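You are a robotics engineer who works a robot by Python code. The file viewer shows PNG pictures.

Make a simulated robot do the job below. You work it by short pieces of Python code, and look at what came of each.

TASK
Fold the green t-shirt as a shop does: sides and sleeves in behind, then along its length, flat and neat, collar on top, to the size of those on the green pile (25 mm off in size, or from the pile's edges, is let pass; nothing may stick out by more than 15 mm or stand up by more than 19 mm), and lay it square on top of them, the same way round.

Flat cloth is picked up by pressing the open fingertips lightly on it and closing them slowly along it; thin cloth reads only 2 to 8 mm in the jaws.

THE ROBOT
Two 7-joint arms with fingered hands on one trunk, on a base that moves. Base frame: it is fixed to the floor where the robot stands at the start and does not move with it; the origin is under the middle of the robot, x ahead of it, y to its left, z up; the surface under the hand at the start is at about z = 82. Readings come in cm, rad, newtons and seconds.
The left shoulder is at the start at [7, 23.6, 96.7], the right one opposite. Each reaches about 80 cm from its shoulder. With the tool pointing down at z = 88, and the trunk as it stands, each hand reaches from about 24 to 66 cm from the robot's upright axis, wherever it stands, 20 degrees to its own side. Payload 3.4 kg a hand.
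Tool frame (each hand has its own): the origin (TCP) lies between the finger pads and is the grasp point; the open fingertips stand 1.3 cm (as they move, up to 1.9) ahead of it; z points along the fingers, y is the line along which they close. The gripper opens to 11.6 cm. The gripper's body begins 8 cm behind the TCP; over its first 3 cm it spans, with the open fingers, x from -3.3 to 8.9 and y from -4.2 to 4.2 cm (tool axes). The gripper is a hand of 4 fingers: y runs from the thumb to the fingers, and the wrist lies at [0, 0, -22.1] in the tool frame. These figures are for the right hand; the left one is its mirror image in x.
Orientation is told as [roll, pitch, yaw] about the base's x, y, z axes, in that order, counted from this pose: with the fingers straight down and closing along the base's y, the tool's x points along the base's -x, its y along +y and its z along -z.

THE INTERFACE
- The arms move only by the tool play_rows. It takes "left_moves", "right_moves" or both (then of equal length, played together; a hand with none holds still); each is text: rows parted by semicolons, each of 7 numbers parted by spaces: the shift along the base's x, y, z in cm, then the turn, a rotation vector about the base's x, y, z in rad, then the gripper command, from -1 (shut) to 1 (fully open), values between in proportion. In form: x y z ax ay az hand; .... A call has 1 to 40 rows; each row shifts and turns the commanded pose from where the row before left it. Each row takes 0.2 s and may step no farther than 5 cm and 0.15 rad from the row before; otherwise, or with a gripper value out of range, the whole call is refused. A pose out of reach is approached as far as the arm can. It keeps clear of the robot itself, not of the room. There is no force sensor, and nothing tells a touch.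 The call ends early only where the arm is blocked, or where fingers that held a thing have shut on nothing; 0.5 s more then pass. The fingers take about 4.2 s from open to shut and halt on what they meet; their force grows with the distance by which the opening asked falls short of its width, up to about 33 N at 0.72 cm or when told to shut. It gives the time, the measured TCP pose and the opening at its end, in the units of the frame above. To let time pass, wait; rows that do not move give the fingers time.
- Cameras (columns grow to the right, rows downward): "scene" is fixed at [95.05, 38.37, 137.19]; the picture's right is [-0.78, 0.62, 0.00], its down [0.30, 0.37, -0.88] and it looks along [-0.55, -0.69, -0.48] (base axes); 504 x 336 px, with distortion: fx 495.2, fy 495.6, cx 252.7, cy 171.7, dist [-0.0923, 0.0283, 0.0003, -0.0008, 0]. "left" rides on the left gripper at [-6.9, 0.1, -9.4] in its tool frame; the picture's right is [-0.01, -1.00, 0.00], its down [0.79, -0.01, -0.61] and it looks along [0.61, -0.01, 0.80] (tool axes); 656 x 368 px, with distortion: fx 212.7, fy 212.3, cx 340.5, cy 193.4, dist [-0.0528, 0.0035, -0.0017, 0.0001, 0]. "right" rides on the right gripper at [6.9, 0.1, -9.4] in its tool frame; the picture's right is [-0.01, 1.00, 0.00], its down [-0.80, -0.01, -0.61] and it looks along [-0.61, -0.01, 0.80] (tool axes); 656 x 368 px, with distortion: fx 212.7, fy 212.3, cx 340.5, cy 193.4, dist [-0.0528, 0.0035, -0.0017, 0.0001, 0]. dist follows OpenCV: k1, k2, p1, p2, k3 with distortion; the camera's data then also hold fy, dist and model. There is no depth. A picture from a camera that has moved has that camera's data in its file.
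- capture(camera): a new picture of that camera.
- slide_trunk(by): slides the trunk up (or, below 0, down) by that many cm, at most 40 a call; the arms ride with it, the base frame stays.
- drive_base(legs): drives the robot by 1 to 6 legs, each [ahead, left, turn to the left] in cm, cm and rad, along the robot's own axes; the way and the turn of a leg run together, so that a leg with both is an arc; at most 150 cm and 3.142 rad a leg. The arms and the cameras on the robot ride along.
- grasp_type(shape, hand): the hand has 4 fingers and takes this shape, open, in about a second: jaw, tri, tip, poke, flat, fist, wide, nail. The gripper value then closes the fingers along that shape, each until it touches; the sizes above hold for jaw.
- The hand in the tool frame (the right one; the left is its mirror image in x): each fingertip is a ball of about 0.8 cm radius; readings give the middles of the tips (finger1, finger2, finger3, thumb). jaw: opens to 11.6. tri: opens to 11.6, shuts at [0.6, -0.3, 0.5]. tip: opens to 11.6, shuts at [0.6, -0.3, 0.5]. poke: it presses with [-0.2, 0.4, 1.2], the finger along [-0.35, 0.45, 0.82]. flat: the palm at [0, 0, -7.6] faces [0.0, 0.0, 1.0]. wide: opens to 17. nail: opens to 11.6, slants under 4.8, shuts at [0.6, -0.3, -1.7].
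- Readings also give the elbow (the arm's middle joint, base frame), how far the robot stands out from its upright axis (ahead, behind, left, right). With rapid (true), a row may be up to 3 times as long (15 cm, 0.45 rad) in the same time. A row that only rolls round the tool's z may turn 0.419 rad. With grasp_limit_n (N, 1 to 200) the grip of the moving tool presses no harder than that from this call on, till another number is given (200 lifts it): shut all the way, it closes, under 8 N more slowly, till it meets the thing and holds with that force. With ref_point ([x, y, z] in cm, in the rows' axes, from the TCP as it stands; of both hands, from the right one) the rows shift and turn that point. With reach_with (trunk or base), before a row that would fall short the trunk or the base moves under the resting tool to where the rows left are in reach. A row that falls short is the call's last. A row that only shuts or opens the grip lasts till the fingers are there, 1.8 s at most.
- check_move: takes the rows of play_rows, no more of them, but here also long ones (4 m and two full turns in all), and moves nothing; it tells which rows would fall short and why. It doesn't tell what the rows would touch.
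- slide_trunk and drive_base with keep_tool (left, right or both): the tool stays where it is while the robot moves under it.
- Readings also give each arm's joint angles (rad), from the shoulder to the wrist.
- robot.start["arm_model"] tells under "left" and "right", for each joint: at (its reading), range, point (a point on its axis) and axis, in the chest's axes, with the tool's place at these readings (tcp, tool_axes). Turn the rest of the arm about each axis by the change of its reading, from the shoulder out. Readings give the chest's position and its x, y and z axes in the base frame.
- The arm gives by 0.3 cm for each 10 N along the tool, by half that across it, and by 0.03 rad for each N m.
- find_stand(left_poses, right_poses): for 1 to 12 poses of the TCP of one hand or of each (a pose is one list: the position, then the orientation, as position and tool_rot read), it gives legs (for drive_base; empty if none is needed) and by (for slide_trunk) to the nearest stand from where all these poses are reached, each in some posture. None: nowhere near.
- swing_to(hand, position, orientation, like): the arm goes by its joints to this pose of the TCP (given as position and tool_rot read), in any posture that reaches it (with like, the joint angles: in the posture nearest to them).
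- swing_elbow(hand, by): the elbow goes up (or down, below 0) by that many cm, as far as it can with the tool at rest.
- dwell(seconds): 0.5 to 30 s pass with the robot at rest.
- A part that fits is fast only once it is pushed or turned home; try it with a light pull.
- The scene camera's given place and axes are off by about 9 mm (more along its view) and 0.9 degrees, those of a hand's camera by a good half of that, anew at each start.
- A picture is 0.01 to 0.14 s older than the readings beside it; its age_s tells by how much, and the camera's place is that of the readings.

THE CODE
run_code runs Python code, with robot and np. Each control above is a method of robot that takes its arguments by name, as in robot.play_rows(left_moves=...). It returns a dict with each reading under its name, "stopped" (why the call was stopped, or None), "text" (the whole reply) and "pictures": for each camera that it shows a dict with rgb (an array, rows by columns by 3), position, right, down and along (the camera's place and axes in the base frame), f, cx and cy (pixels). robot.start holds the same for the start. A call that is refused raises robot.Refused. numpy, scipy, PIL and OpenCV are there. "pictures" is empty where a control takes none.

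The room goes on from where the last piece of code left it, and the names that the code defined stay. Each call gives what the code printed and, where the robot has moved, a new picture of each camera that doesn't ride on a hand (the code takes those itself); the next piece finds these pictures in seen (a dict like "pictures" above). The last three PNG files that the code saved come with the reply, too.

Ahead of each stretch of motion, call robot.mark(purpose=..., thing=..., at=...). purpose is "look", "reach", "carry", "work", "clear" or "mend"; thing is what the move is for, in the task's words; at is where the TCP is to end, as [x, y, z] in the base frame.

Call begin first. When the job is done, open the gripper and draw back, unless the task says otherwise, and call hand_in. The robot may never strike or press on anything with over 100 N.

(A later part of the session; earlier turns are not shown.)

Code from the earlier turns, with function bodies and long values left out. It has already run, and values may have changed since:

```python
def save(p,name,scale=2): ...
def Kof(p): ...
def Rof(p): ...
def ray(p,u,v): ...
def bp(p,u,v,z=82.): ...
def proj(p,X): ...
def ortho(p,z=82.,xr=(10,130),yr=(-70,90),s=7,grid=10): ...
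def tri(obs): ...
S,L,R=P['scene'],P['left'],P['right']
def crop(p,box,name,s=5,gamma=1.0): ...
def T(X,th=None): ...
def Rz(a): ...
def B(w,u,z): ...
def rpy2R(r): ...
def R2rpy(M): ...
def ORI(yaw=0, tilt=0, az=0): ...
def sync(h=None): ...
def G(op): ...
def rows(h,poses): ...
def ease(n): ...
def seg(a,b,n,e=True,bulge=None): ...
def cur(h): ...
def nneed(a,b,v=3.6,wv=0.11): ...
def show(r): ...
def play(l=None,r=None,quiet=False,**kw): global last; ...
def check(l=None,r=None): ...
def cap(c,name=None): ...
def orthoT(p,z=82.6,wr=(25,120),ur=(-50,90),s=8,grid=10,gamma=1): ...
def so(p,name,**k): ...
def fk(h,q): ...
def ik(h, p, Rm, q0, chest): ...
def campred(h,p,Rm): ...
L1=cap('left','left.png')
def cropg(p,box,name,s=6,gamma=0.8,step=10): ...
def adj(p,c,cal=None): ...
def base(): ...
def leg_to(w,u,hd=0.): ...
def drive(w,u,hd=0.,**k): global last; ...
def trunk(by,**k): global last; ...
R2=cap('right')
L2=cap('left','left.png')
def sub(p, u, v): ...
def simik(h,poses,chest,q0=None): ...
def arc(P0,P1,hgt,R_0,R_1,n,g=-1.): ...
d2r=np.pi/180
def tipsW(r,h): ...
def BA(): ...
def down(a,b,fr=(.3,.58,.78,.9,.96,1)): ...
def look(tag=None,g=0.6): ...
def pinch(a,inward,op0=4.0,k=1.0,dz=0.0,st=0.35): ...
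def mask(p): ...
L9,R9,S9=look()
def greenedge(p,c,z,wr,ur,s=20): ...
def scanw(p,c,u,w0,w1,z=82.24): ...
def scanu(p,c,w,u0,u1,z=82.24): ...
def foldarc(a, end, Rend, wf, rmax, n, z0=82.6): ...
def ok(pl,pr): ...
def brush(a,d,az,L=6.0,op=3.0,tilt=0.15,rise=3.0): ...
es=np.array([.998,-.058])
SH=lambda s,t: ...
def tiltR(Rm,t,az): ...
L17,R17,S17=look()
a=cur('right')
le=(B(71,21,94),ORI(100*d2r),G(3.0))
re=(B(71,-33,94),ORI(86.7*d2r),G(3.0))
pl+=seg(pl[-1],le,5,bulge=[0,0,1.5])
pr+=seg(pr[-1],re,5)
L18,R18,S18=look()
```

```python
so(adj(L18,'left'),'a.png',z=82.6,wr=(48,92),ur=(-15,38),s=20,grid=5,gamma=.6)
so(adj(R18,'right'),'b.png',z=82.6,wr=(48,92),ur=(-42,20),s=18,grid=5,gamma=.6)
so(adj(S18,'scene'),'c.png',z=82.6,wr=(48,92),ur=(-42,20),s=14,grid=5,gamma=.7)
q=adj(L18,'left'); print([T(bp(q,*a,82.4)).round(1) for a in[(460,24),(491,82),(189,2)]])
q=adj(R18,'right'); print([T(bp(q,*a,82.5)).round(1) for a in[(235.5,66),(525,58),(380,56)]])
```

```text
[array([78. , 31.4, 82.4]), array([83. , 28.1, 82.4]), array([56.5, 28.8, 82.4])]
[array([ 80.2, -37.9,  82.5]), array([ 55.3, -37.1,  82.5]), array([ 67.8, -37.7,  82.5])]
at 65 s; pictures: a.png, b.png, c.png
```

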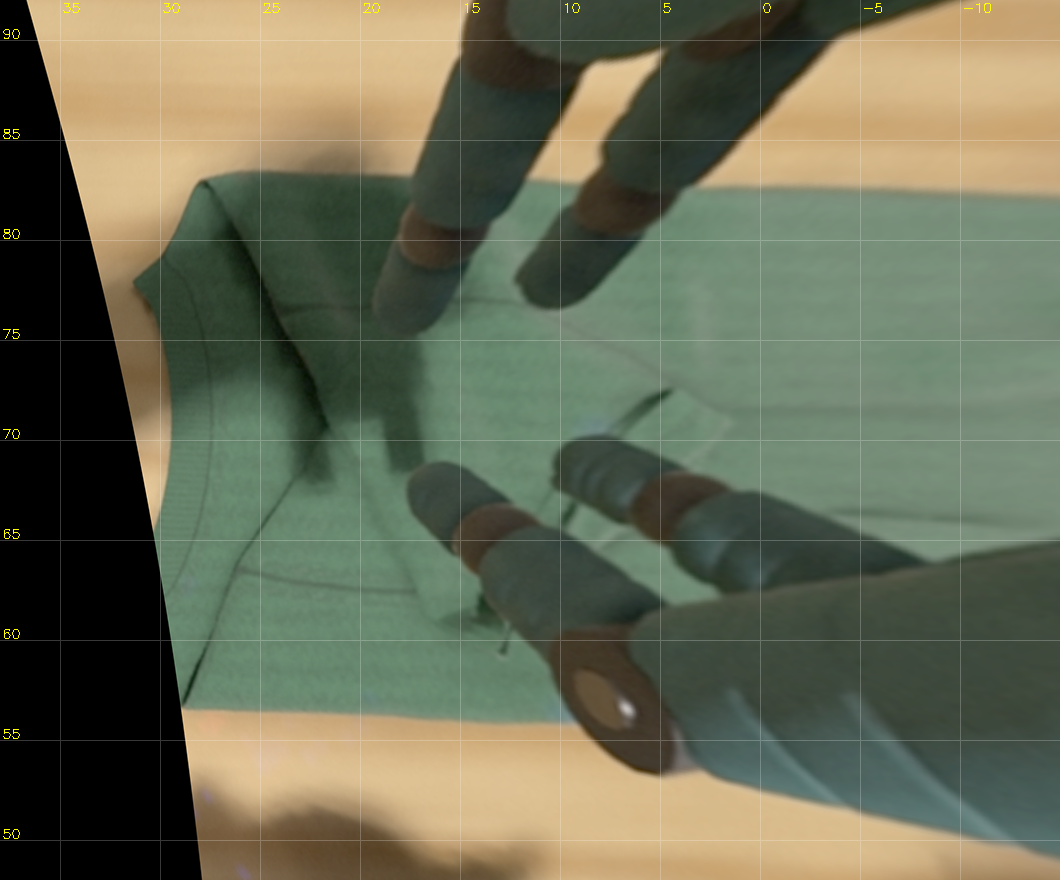

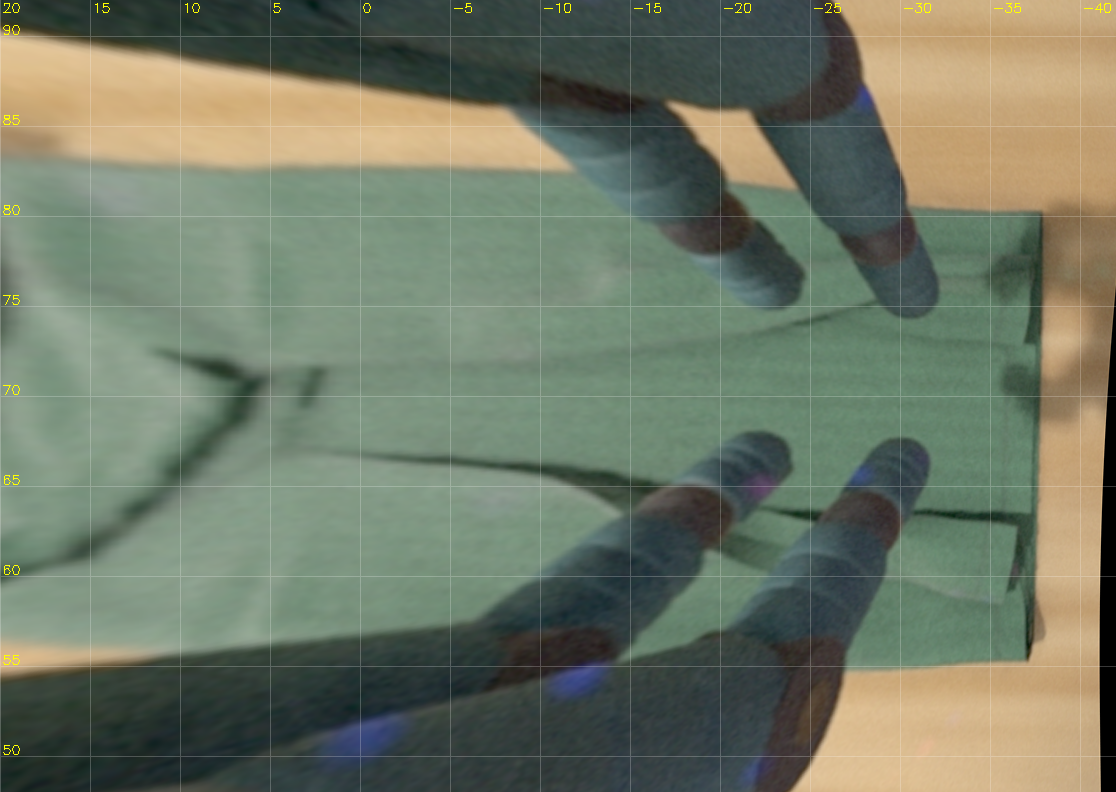

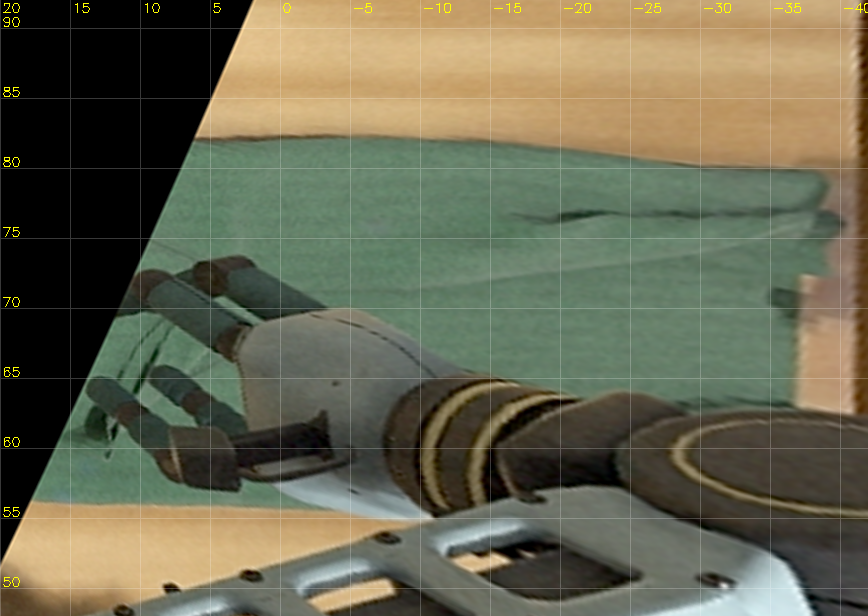

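```python
q=adj(R2,'right'); print('baseboard floor',[T(bp(q,*a,0)).round(1) for a in[(586,60),(615,2)]],'top',[T(bp(q,*a,9)).round(1) for a in[(603,62),(636,2)]])
q=adj(L,'left'); print([T(bp(q,*a,0)).round(1) for a in[(216,145)]])
print('table left edge',[T(bp(adj(L1,'left'),*a,82.1)).round(1) for a in[(176,191),(235,88),(290,2)]],[T(bp(adj(L2,'left'),*a,82.1)).round(1) for a in[(58,253),(129,2)]])
q=adj(L9,'left'); b0=np.array([14.27,-4.07,0])
for z in(15,22,28): print(z,'base L edge',[(T(bp(q,*a,z))-b0).round(1) for a in[(225,8),(300,28),(196,35)]],'R edge',[(T(bp(q,*a,z))-b0).round(1) for a in[(215,133),(285,149)]],'col',[(T(bp(q,*a,z))-b0).round(1) for a in[(241,52),(240,113)]])
crop(L9,(100,0,340,200),'a.png',4,0.5); crop(R2,(480,0,656,110),'b.png',6,0.6)
```

```text
baseboard floor [array([38.8, 84.3, -0. ]), array([14.6, 84.6,  0. ])] top [array([38.7, 84.7,  9. ]), array([15.2, 85.3,  9. ])]
[array([-14.6,  84.1,   0. ])]
table left edge [array([36.9, 83.5, 82.1]), array([62.1, 83.7, 82.1]), array([84.7, 83.6, 82.1])] [array([36.3, 83.3, 82.1]), array([96.1, 83.6, 82.1])]
15 base L edge [array([-16.1,  21.3,  15. ]), array([ 9.7, 22.1, 15. ]), array([-26.6,  10.7,  15. ])] R edge [array([-21.5, -26.5,  15. ]), array([ 10.8, -25.7,  15. ])] col [array([-10.2,   9.3,  15. ]), array([-10.2, -14.1,  15. ])]
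22 base L edge [array([-12.9,  21.5,  22. ]), array([10.9, 22.3, 22. ]), array([-22.6,  11.7,  22. ])] R edge [array([-18. , -22.7,  22. ]), array([ 11.9, -21.9,  22. ])] col [array([-7.6, 10.4, 22. ]), array([ -7.5, -11.1,  22. ])]
28 base L edge [array([-10.2,  21.7,  28. ]), array([11.9, 22.4, 28. ]), array([-19.3,  12.6,  28. ])] R edge [array([-14.9, -19.3,  28. ]), array([ 12.8, -18.6,  28. ])] col [array([-5.2, 11.4, 28. ]), array([-5.2, -8.6, 28. ])]
at 65 s; pictures: a.png, b.png
```

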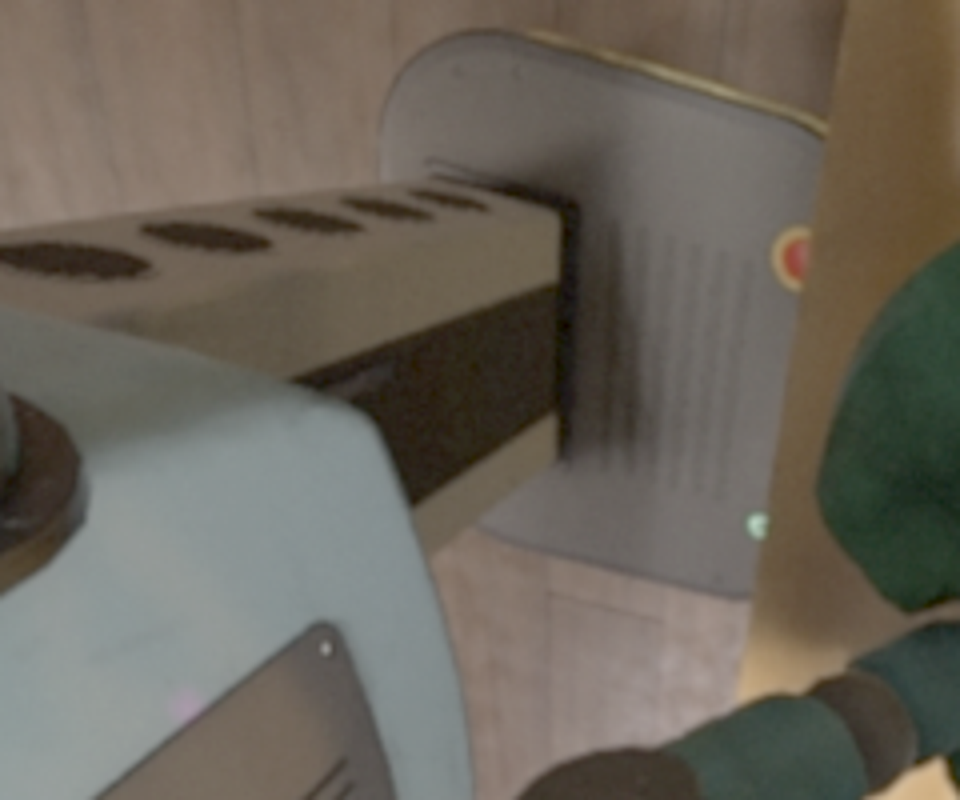

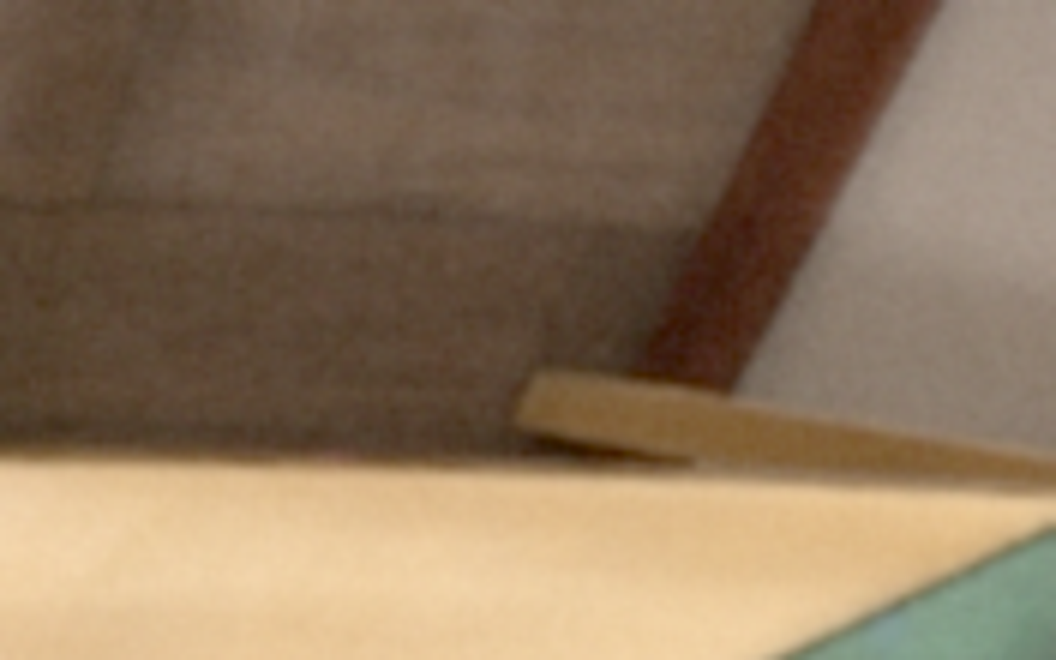

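```python
def elb(h,q,ch): return (Rz(ch[3])@fk(h,q)[2][3]+np.array(ch[:3]))
def test(ch,L_,R_,q0l=None,q0r=None):
    print('stand',ch); res={}
    for h,ps,q0 in(('left',L_,q0l),('right',R_,q0r)):
        o=simik(h,[(B(*p),Rm,0) for p,Rm in ps],ch,q0 if q0 is not None else [2.1,.6,-2.05,1.3,-1.15,1.5,0.])
        for (p,Rm),(q_,e) in zip(ps,o): print('  ',h,p,'err %.1f'%e,q_.round(2),'elb',elb(h,q_,ch).round(0))
Y=ORI(-2*d2r)
test((32.5,-1.5,105.6,-.6),[((76.8,-33.5,83.4),Y),((77,-28,96),Y),((77.5,-16,104),Y)],[((58.7,-33,83.4),Y),((59,-28,96),Y),((59.5,-16,104),Y)])
test((28,21,105.6,-.5),[((78.3,6,104),Y),((79,22.5,85),Y),((79,28,85),Y),((79,0,84),Y),((79,3,115),Y)],[((60,6,104),Y),((60.5,22.5,85),Y),((60.5,28,85),Y),((59.5,0,84),Y),((59.5,3,115),Y)])
test((29,22,105.6,-.35),[((78.3,6,104),Y),((79,22.5,85),Y),((79,28,85),Y),((79,0,84),Y),((79,3,115),Y)],[((60,6,104),Y),((60.5,22.5,85),Y),((60.5,28,85),Y),((59.5,0,84),Y),((59.5,3,115),Y)])
```

```text
stand (32.5, -1.5, 105.6, -0.6)
   left (76.8, -33.5, 83.4) err 0.0 [ 1.78 -0.03 -1.98  0.94 -1.14  1.37 -0.12] elb [ 72.  -4. 110.]
   left (77, -28, 96) err 0.0 [ 2.04  0.19 -1.89  1.2  -1.06  1.55 -0.08] elb [ 73.   2. 117.]
   left (77.5, -16, 104) err 0.0 [ 2.26  0.58 -1.84  1.57 -1.    1.7  -0.05] elb [ 75.  14. 121.]
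   right (58.7, -33, 83.4) err 0.0 [ 2.45  0.32 -2.52  2.05 -0.88  0.83  2.04] elb [ 36. -41. 125.]
   right (59, -28, 96) err 0.0 [ 2.65  0.35 -2.28  1.98 -0.65  1.16  2.05] elb [ 32. -39. 128.]
   right (59.5, -16, 104) err 0.0 [ 2.75  0.12 -2.01  1.76 -0.42  1.34  2.2 ] elb [ 34. -32. 131.]
stand (28, 21, 105.6, -0.5)
   left (78.3, 6, 104) err 0.0 [ 2.18  0.36 -1.87  1.21 -1.02  1.72 -0.3 ] elb [ 68.  34. 120.]
   left (79, 22.5, 85) err 0.0 [ 2.07  1.03 -2.12  1.94 -1.37  1.39 -0.28] elb [ 69.  51. 112.]
   left (79, 28, 85) err 0.0 [ 2.12  1.24 -2.14  2.03 -1.43  1.46 -0.37] elb [ 66.  56. 110.]
   left (79, 0, 84) err 0.0 [ 1.8   0.23 -1.93  1.18 -1.24  1.39 -0.23] elb [ 71.  29. 111.]
   left (79, 3, 115) err 0.5 [ 2.34 -0.14 -2.52  0.4  -0.38  1.96 -0.71] elb [ 61.  24. 123.]
   right (60, 6, 104) err 0.0 [ 2.74  0.07 -2.16  1.64 -0.37  1.34  2.13] elb [ 33.  -8. 130.]
   right (60.5, 22.5, 85) err 0.0 [ 2.13 -0.35 -1.88  1.53 -0.97  1.15  2.77] elb [ 47.  -3. 118.]
   right (60.5, 28, 85) err 2.6 [ 1.65 -0.35 -1.57  1.5  -1.49  1.49  2.95] elb [ 50.  -4. 108.]
   right (59.5, 0, 84) err 0.0 [ 1.65  0.47 -1.64  1.96 -1.51  1.52  2.6 ] elb [ 40. -24. 108.]
   right (59.5, 3, 115) err 0.0 [ 2.29  0.22 -1.44  1.34 -0.9   1.96  2.41] elb [ 39. -15. 124.]
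stand (29, 22, 105.6, -0.35)
   left (78.3, 6, 104) err 0.0 [ 2.12  0.06 -1.82  0.94 -1.    1.74 -0.4 ] elb [ 65.  33. 120.]
   left (79, 22.5, 85) err 0.0 [ 2.01  0.73 -2.07  1.8  -1.29  1.32 -0.31] elb [ 68.  50. 114.]
   left (79, 28, 85) err 0.0 [ 2.06  0.92 -2.11  1.91 -1.34  1.35 -0.38] elb [ 66.  55. 113.]
   left (79, 0, 84) err 0.0 [ 1.75 -0.1  -1.93  0.85 -1.18  1.42 -0.37] elb [ 67.  28. 110.]
   left (79, 3, 115) err 2.9 [ 2.28 -0.34 -2.52  0.24 -0.3   1.96 -0.74] elb [ 59.  25. 120.]
   right (60, 6, 104) err 0.0 [ 2.88  0.23 -2.29  1.84 -0.35  1.31  2.17] elb [ 34.  -9. 131.]
   right (60.5, 22.5, 85) err 0.0 [ 2.55 -0.35 -2.14  1.74 -0.43  0.84  2.56] elb [ 45.   3. 125.]
   right (60.5, 28, 85) err 0.0 [ 2.19 -0.35 -1.9   1.56 -0.91  1.11  2.91] elb [ 51.   2. 119.]
   right (59.5, 0, 84) err 0.0 [ 2.33  0.49 -2.31  2.16 -1.11  0.99  2.54] elb [ 42. -19. 122.]
   right (59.5, 3, 115) err 0.0 [ 2.66  0.42 -1.9   1.54 -0.6   1.79  2.32] elb [ 36. -15. 128.]
at 65 s; pictures: none, as the robot has not moved
```

```python
OP=5.6
GLh=np.array([76.9,-37.85+OP/2+.8+.5]); GRh=np.array([58.6,-37.2+OP/2+.8+.5])
robot.mark(purpose='reach',thing='hem corners of the green t-shirt',at=B(*GLh,88).round(1).tolist())
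drive(32.3,-1.3,-0.6)
gl=(B(*GLh,88.5),Y,G(OP)); gr=(B(*GRh,88.5),Y,G(OP))
a,b=cur('left'),cur('right'); n=max(nneed(a,gl),nneed(b,gr))
pl,pr=seg(a,gl,n,bulge=[0,0,1.5]),seg(b,gr,n,bulge=[0,0,1.5]); print(n); ok(pl,pr)
play(pl,pr); L19,R19,S19=look()
```

```text
t 66.4 stopped None base [30.71, -8.81, -0.846] chest z 105.62
  left T [75.    4.16 94.01] cmd [75.    4.16 94.01] rot [0.0, -0.002, 1.098] open 3.04 q [2.323, 1.419, -1.941, 2.339, -1.232, 1.765, 1.304] elb [ 71.  34. 110.]
  right T [ 54.42 -45.9   94.08] cmd [ 54.42 -45.9   94.08] rot [0.0, 0.007, 0.867] open 2.98 q [2.25, 1.005, -2.035, 1.92, -1.211, 1.576, 0.688] elb [ 24. -50. 115.]
base T [31.937 -0.874 -0.594]
13
t 70.4 stopped None base [30.7, -8.81, -0.846] chest z 105.61
  left T [ 76.82 -33.89  88.55] cmd [ 76.9  -33.75  88.5 ] rot [0.002, 0.002, -0.29] open 5.59 q [1.785, -0.056, -1.787, 0.846, -1.26, 1.545, -0.14] elb [ 71.  -4. 111.]
  right T [ 58.53 -33.15  88.41] cmd [ 58.6 -33.1  88.5] rot [0.0, 0.0, -0.286] open 5.58 q [2.224, 0.649, -2.101, 2.047, -1.154, 1.269, 2.21] elb [ 33. -47. 119.]
at 70 s; pictures: scene, left.png, right.png, scene.png
```

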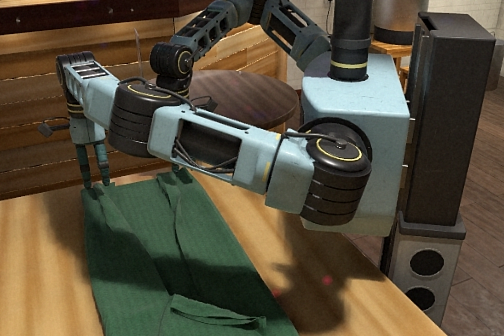

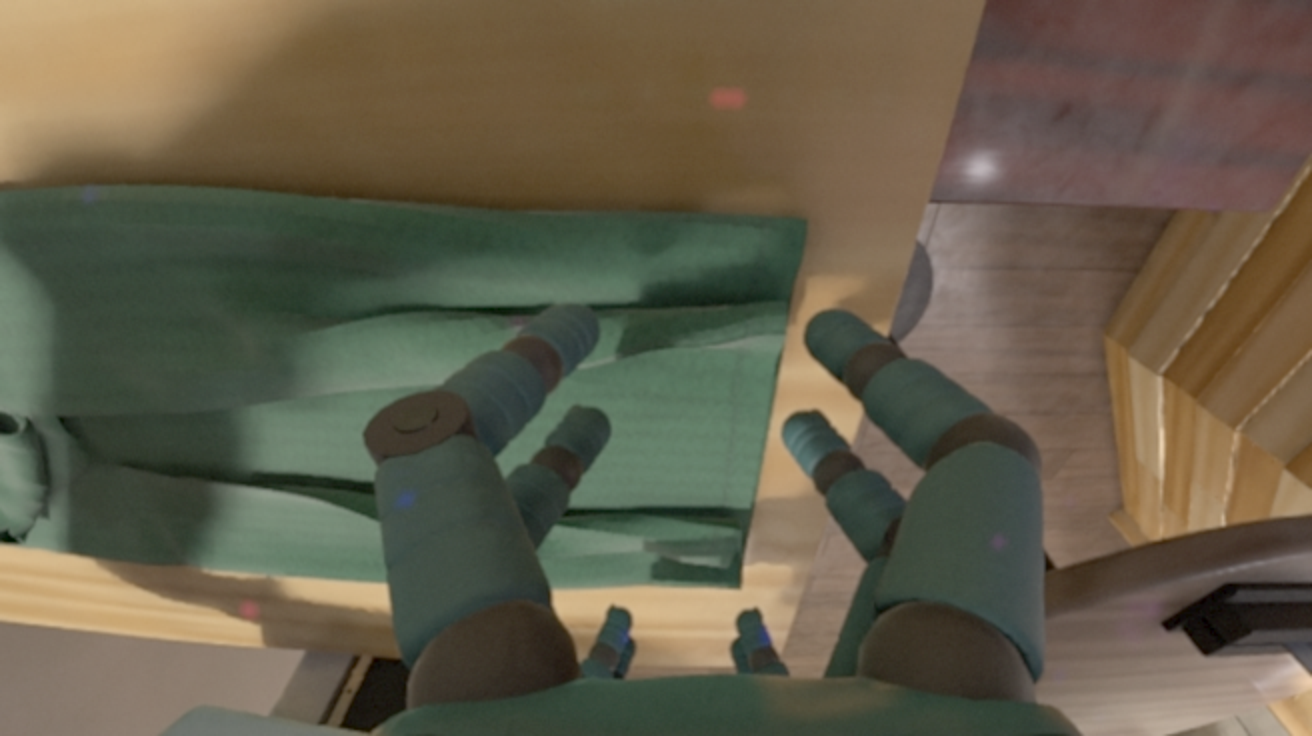

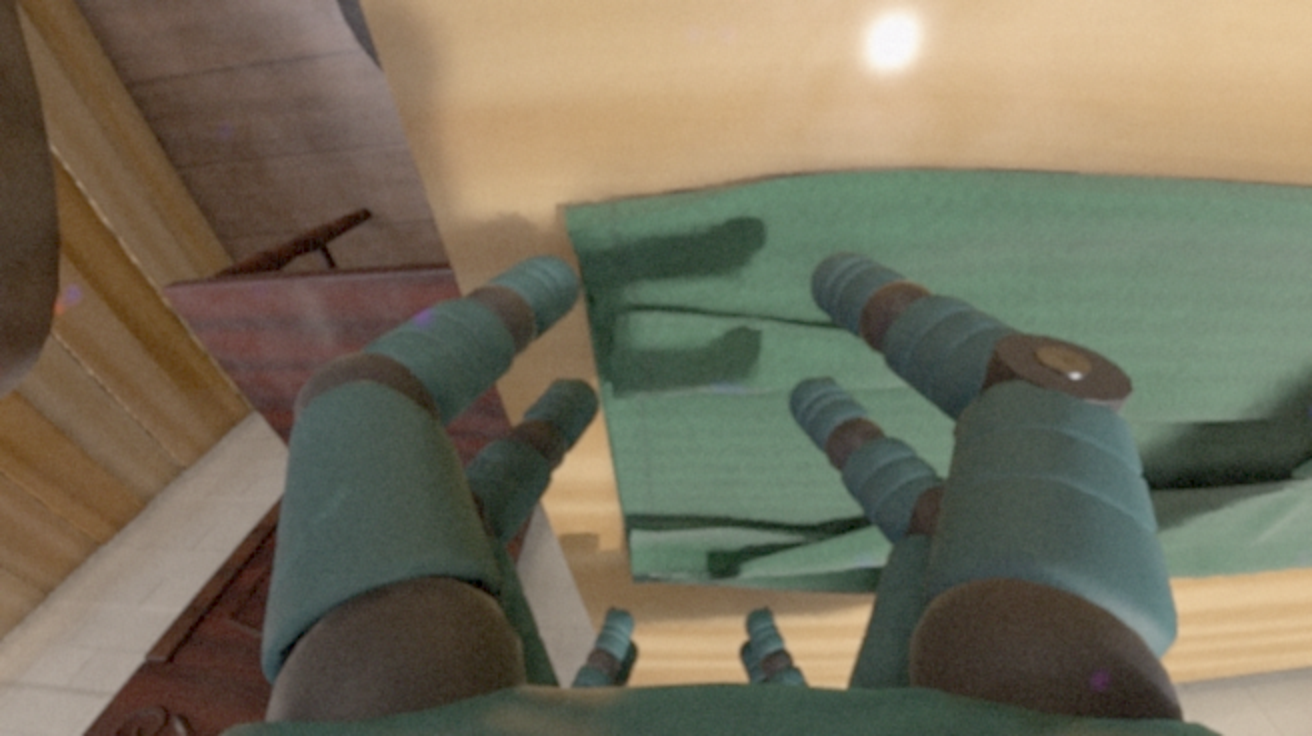

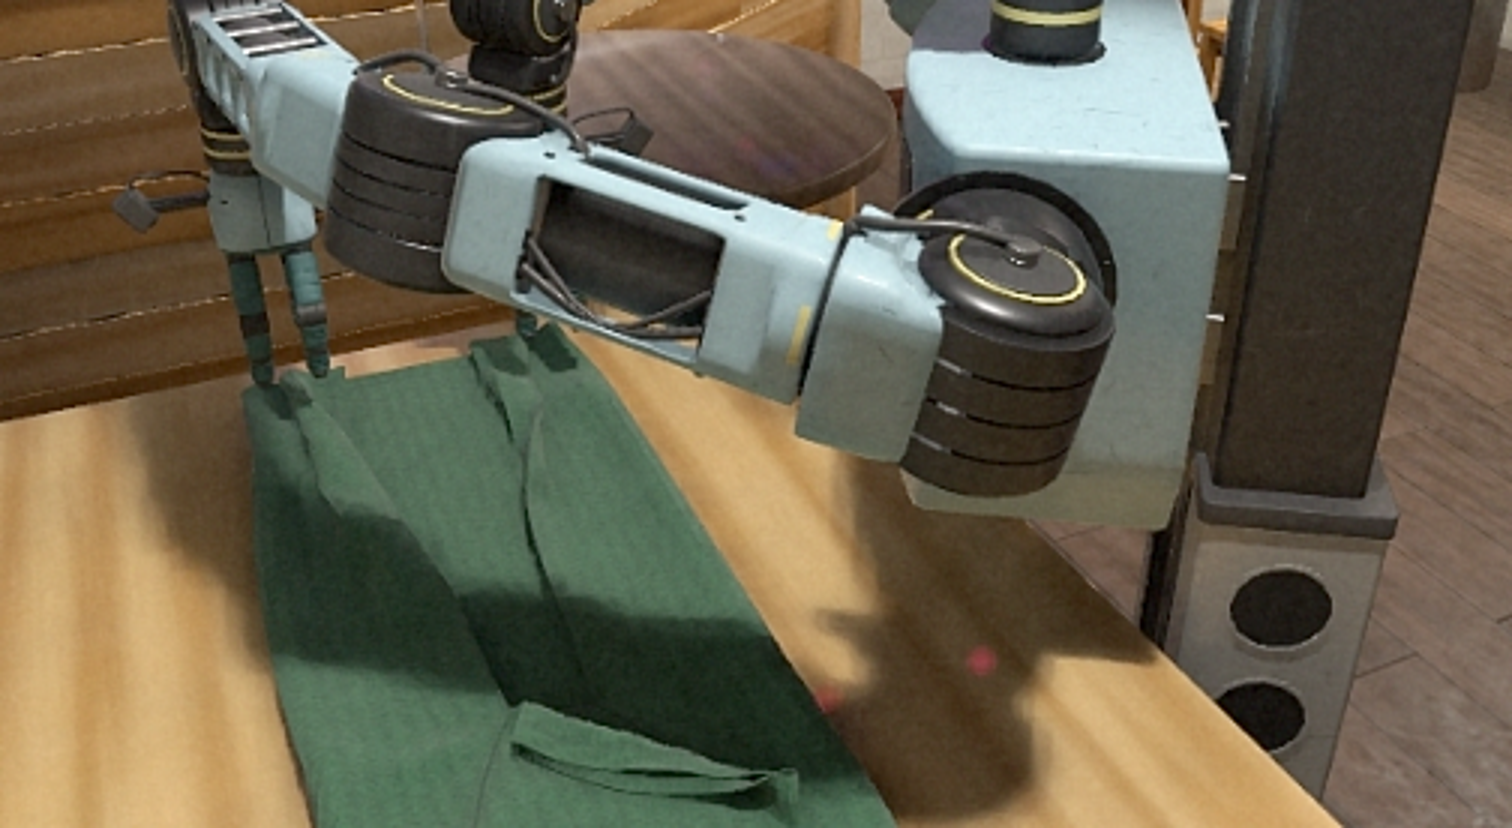

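```python
cropg(S19,(150,270,300,336),'a.png',8,0.6); cropg(L19,(0,180,70,290),'b.png',8,0.5); cropg(R18,(330,280,430,345),'c.png',10,0.6)
```

```text
at 70 s; pictures: a.png, b.png, c.png
```

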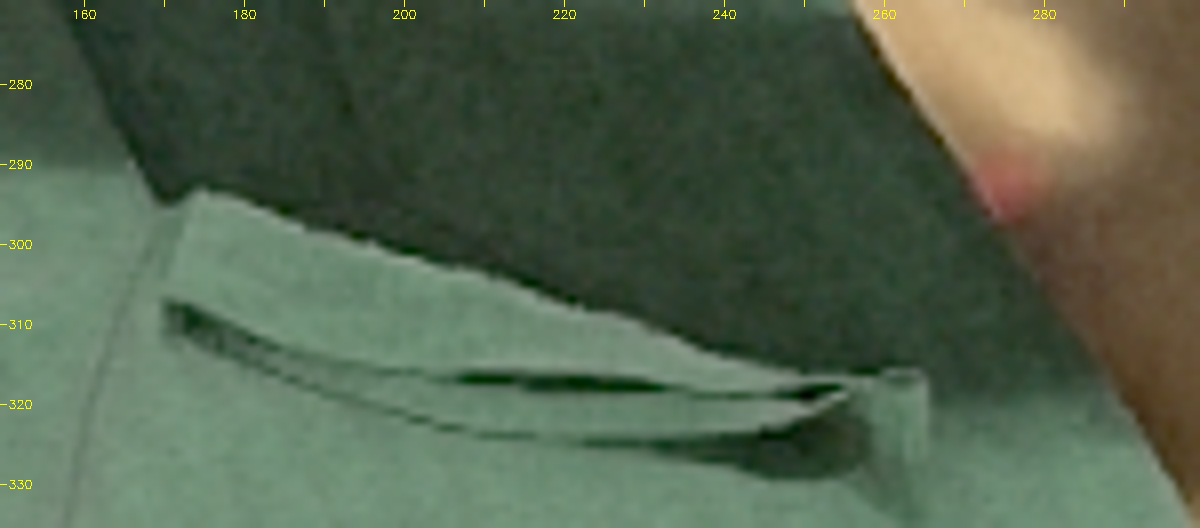

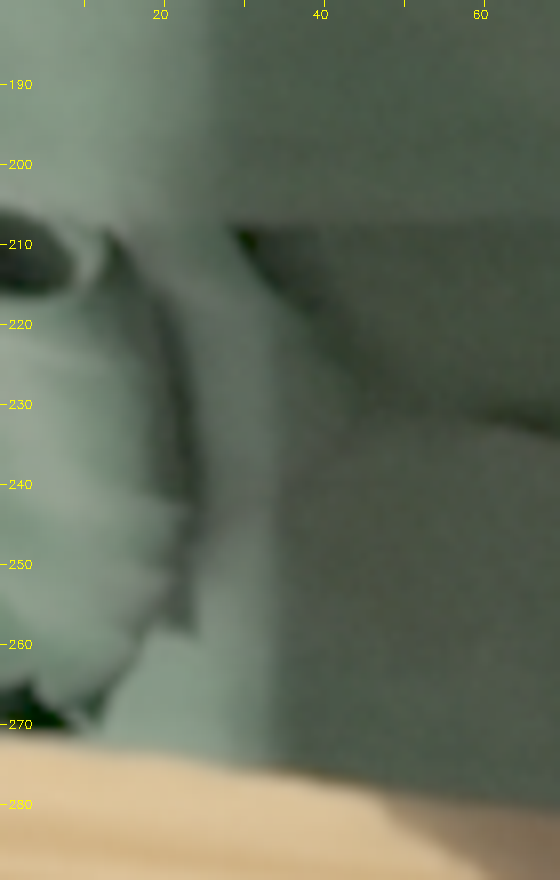

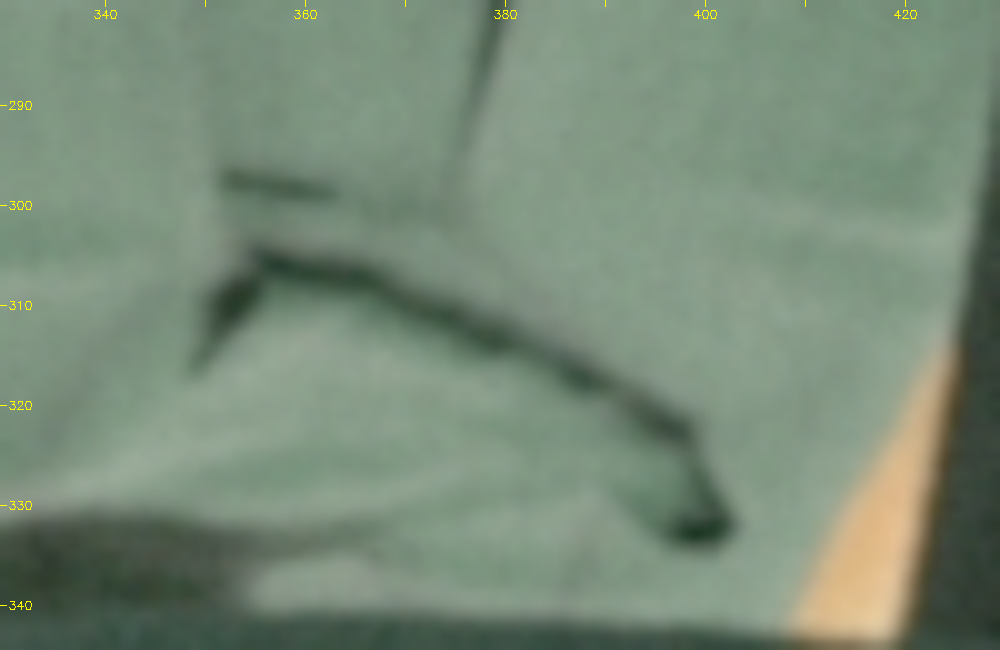

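```python
s,r,l=adj(S19,'scene'),adj(R18,'right'),adj(L18,'left')
for nm,ob in dict(tip=[(s,264,316),(r,400,334)],tip2=[(s,264,316),(l,239,176)],low=[(s,174,293),(r,355,307)],cor=[(s,170,307.5),(l,335,236)]).items():
    X,e=tri(ob); print(nm,T(X).round(1),e)
so(s,'a.png',z=83.8,wr=(52,85),ur=(-5,22),s=30,grid=2,gamma=.6)
```

```text
tip [60.9 14.9 85.4] [array([-2.3,  1.7]), array([1.8, 0.7])]
tip2 [60.7 15.3 86. ] [array([-0.5,  0.5]), array([-1. ,  0.2])]
low [70.8  3.3 84.1] [array([-1.7,  0.6]), array([1.4, 0.2])]
cor [72.2  7.1 84.9] [array([0.1, 0.7]), array([-0.2,  0.8])]
at 70 s; pictures: a.png
```

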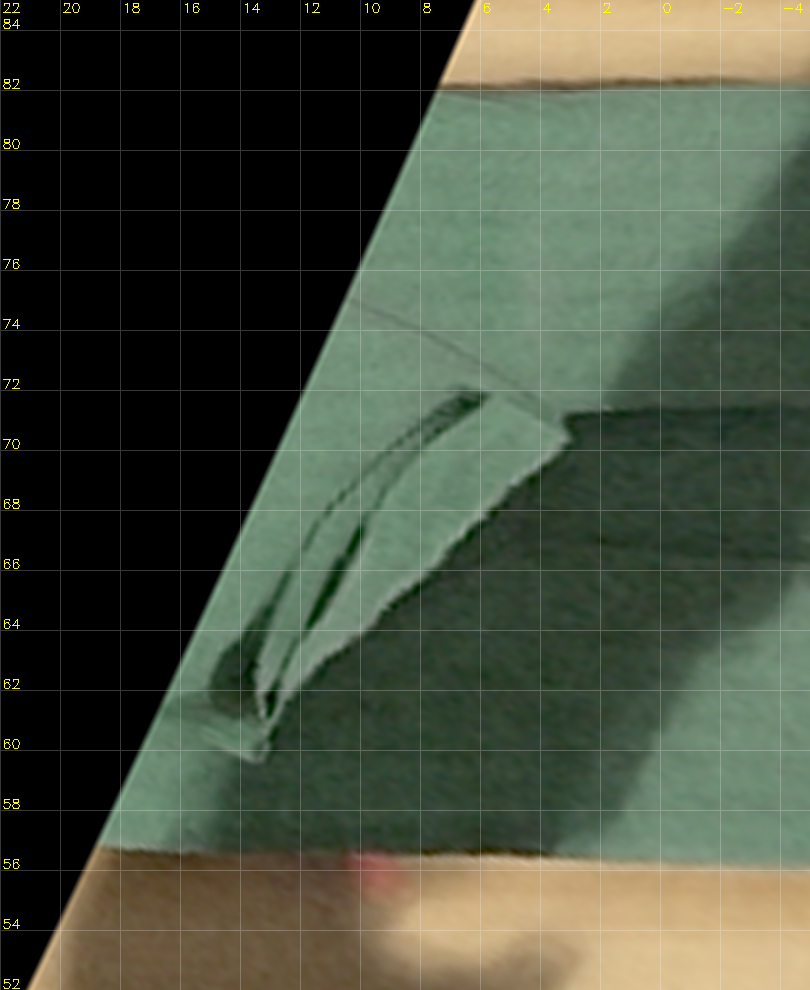

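```python
azs=np.arctan2(-.76,-.65); ds=np.array([np.cos(azs),np.sin(azs)])
def rake(pt,z,tilt):
    Rm=tiltR(ORI(azs+np.pi/2),tilt,azs); tips=np.array([[0,3.6,.5],[0,-3.6,.5]])@Rm.T; lo=tips[np.argmin(tips[:,2])]
    return (B(*pt,z+.8)-lo,Rm,G(5.6))
p0=np.array([71.6,12.6]); ch=(31.94,-.87,105.6,-.594)
a=cur('left'); k0=rake(p0+[1.2,1.2],86.5,.6)
go=seg(a,k0,13,bulge=[0,0,4])
st=[rake(p0+[.6,.6],84.3,.62)]+[rake(p0+ds*s,z,t) for s,z,t in[(0,83.2,.64),(1.5,83.0,.68),(3,83.0,.72),(4.6,82.95,.76),(6.2,82.9,.8),(7.8,82.9,.84),(9.4,82.9,.86),(11,83.0,.86),(12.6,83.5,.86),(14.5,85,.84)]]
back=seg(st[-1],(B(*GLh,88.5),Y,G(OP)),12,bulge=B(2,0,2))
o=simik('left',go+st+back,ch); print(np.round([e for q,e in o],1)); print(o[14][0].round(2),o[23][0].round(2),[elb('left',o[i][0],ch).round(0) for i in(14,23)])
print(robot.check_move(left_moves=rows('left',go+st+back))['text'])
```

```text
[0.  0.  0.  0.  0.  0.  0.  0.  0.  0.  0.  0.  0.  0.  0.  0.  0.  0.  0.  0.  0.  0.9 1.8 3.1 2.4 1.3 0.  0.  0.  0.  0.  0.  0.  0.  0.  0. ]
[ 1.84  2.08 -1.81  2.32 -1.04  1.55 -1.4 ] [ 1.15  1.82 -1.31  2.46 -0.76  1.1  -1.33] [array([ 56.,  42., 102.]), array([ 63.,  39., 108.])]
left hand would fall short: row 23, 24 (row 23: joint 4 at its end (1 is at the shoulder); short by 1.8 cm and 0.0 rad; another posture of the arm reaches the last pose; with reach_with the robot looks for a place from which the rows are in reach)
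left fingertips at the last pose, as now bent (base frame): [[68.8, -49.0, 88.1], [65.2, -47.9, 88.0], [63.1, -54.8, 88.0], [66.7, -55.9, 88.0]]
at 70 s; pictures: scene
```

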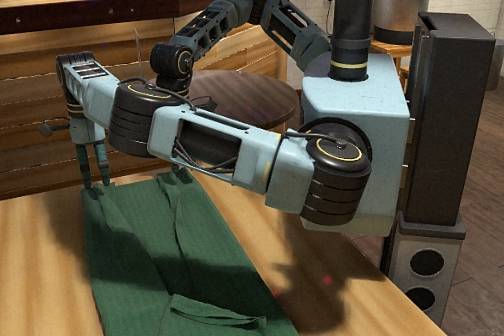

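```python
azh=np.pi+0.5
def rake(pt,z,tilt):
    Rm=tiltR(ORI(azh+np.pi/2),tilt,azh); tips=np.array([[0,3.6,.5],[0,-3.6,.5]])@Rm.T; lo=tips[np.argmin(tips[:,2])]
    return (B(*pt,z+.8)-lo,Rm,G(5.6))
k0=rake(p0+[1.2,1.2],86.5,.6)
go=seg(a,k0,14,bulge=[0,0,4])
st=[rake(p0+[.6,.6],84.3,.62)]+[rake(p0+ds*s,z,t) for s,z,t in[(0,83.2,.64),(1.5,83.0,.68),(3,83.0,.72),(4.6,82.95,.76),(6.2,82.9,.8),(7.8,82.9,.84),(9.4,82.9,.87),(11,83.0,.9),(12.4,83.6,.92),(13.4,85.2,.92)]]
back=seg(st[-1],(B(*GLh,88.5),Y,G(OP)),13,bulge=B(4,0,2))
ok(go+st+back,None)
robot.mark(purpose='mend',thing='smooth the turned-back far cuff of the green t-shirt',at=st[-1][0].round(1).tolist())
play(go+st+back); L20,R20,S20=look()
```

```text
t 79.2 stopped None base [30.7, -8.81, -0.846] chest z 105.62
  left T [ 76.84 -33.86  88.54] cmd [ 76.9  -33.75  88.5 ] rot [-0.002, 0.002, -0.29] open 5.63 q [1.864, -0.072, -1.95, 0.859, -1.087, 1.471, -0.164] elb [ 70.  -4. 112.]
  right T [ 58.53 -33.14  88.42] cmd [ 58.6 -33.1  88.5] rot [0.0, 0.0, -0.286] open 5.58 q [2.225, 0.649, -2.103, 2.049, -1.152, 1.267, 2.21] elb [ 33. -47. 119.]
at 79 s; pictures: scene, left.png, right.png, scene.png
```

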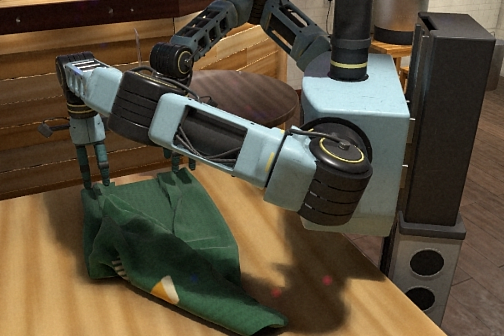

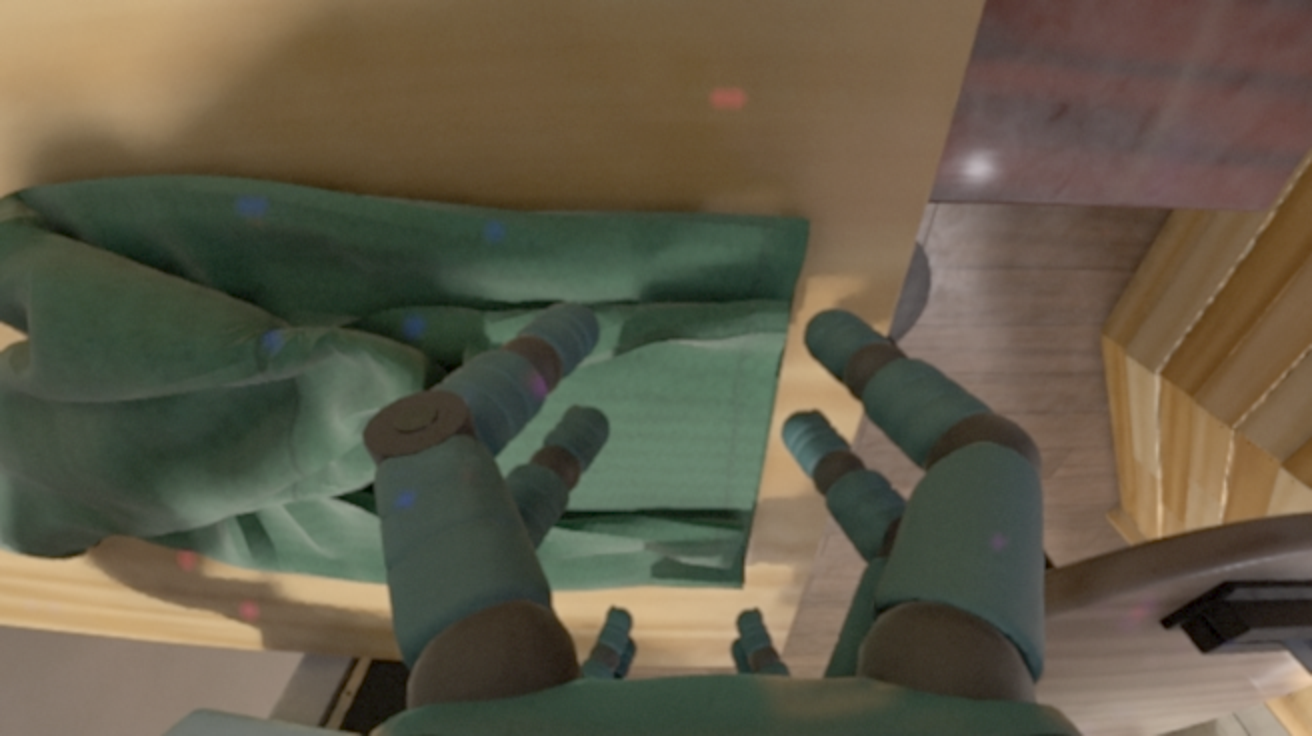

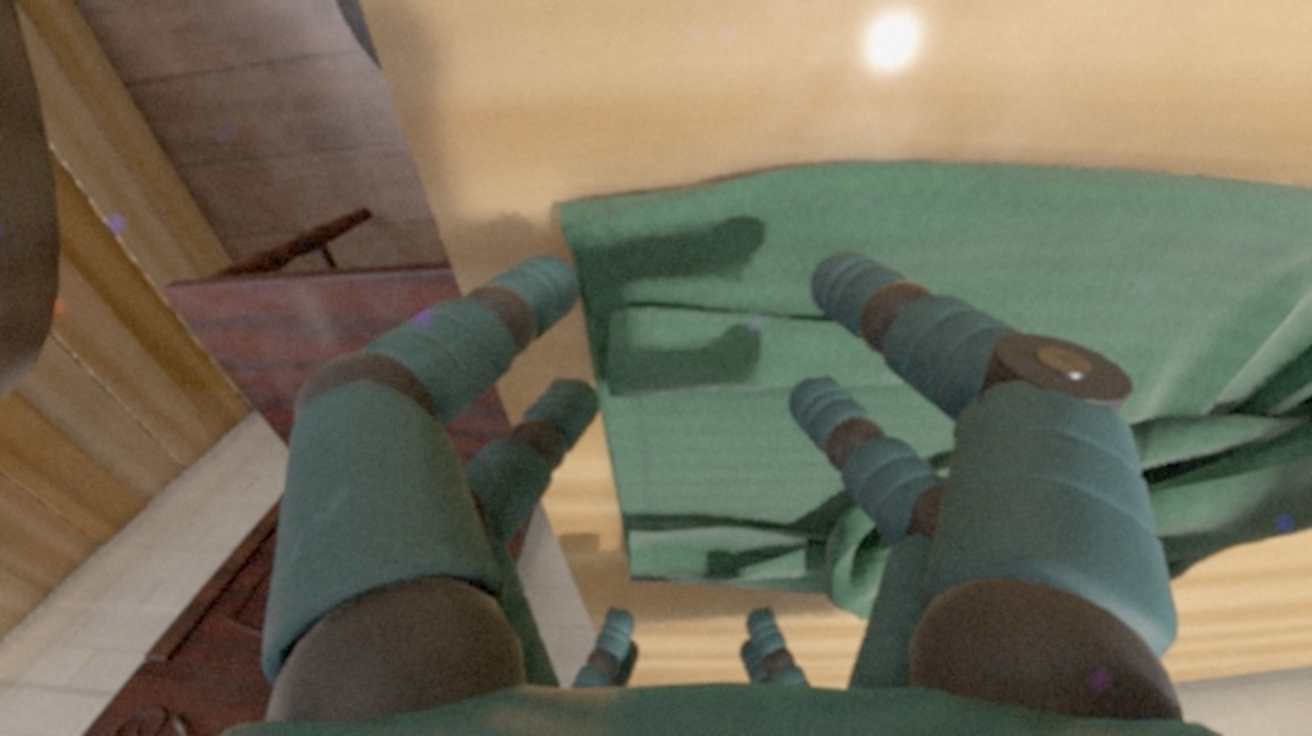

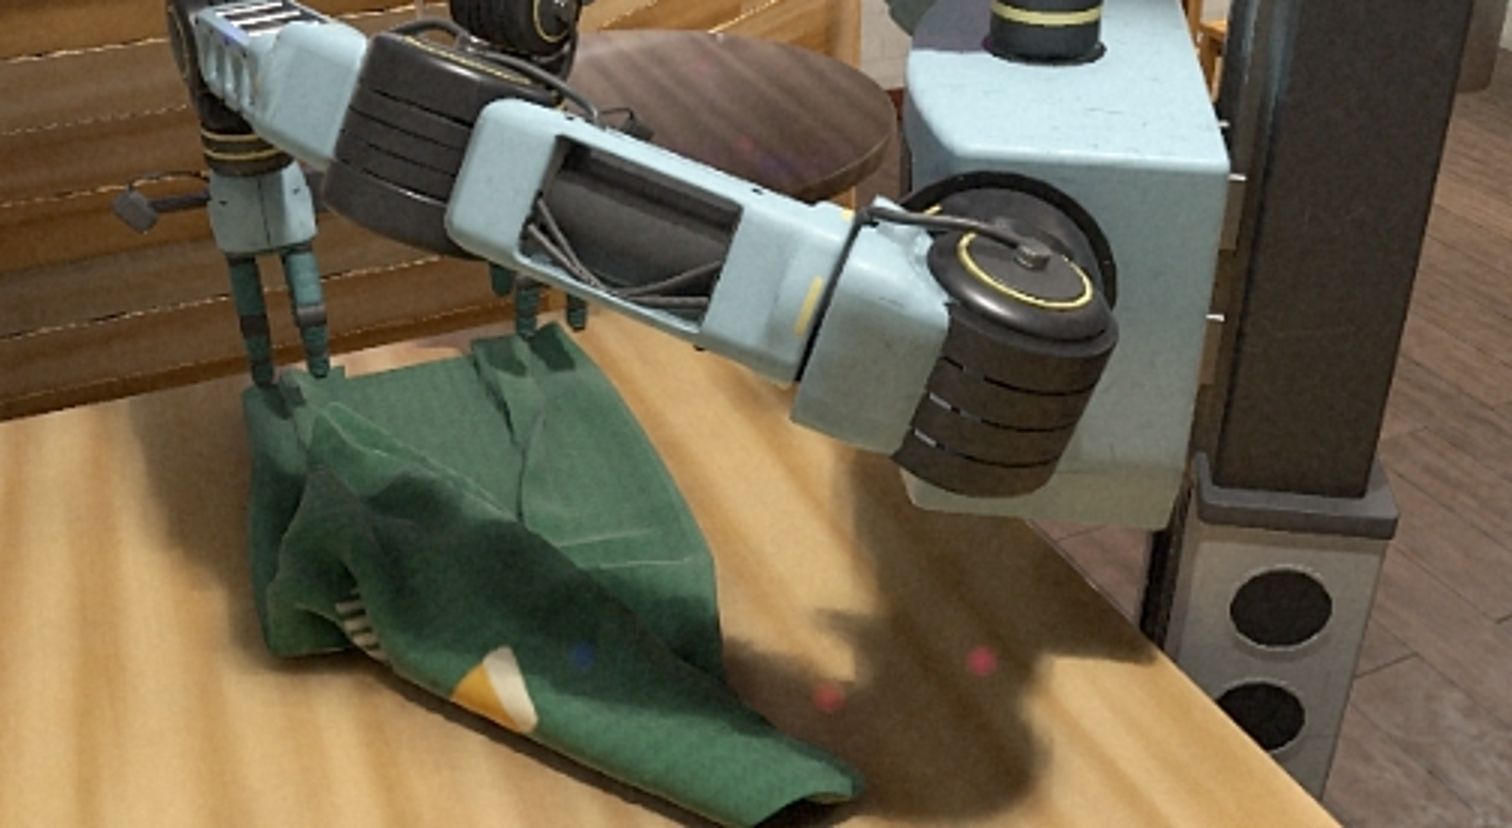

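```python
so(adj(S20,'scene'),'a.png',z=84,wr=(45,92),ur=(-42,25),s=18,grid=5,gamma=.6)
cropg(S20,(70,180,300,336),'b.png',6,0.55)
cropg(L20,(0,70,260,300),'c.png',5,0.5)
```

```text
at 79 s; pictures: a.png, b.png, c.png
```

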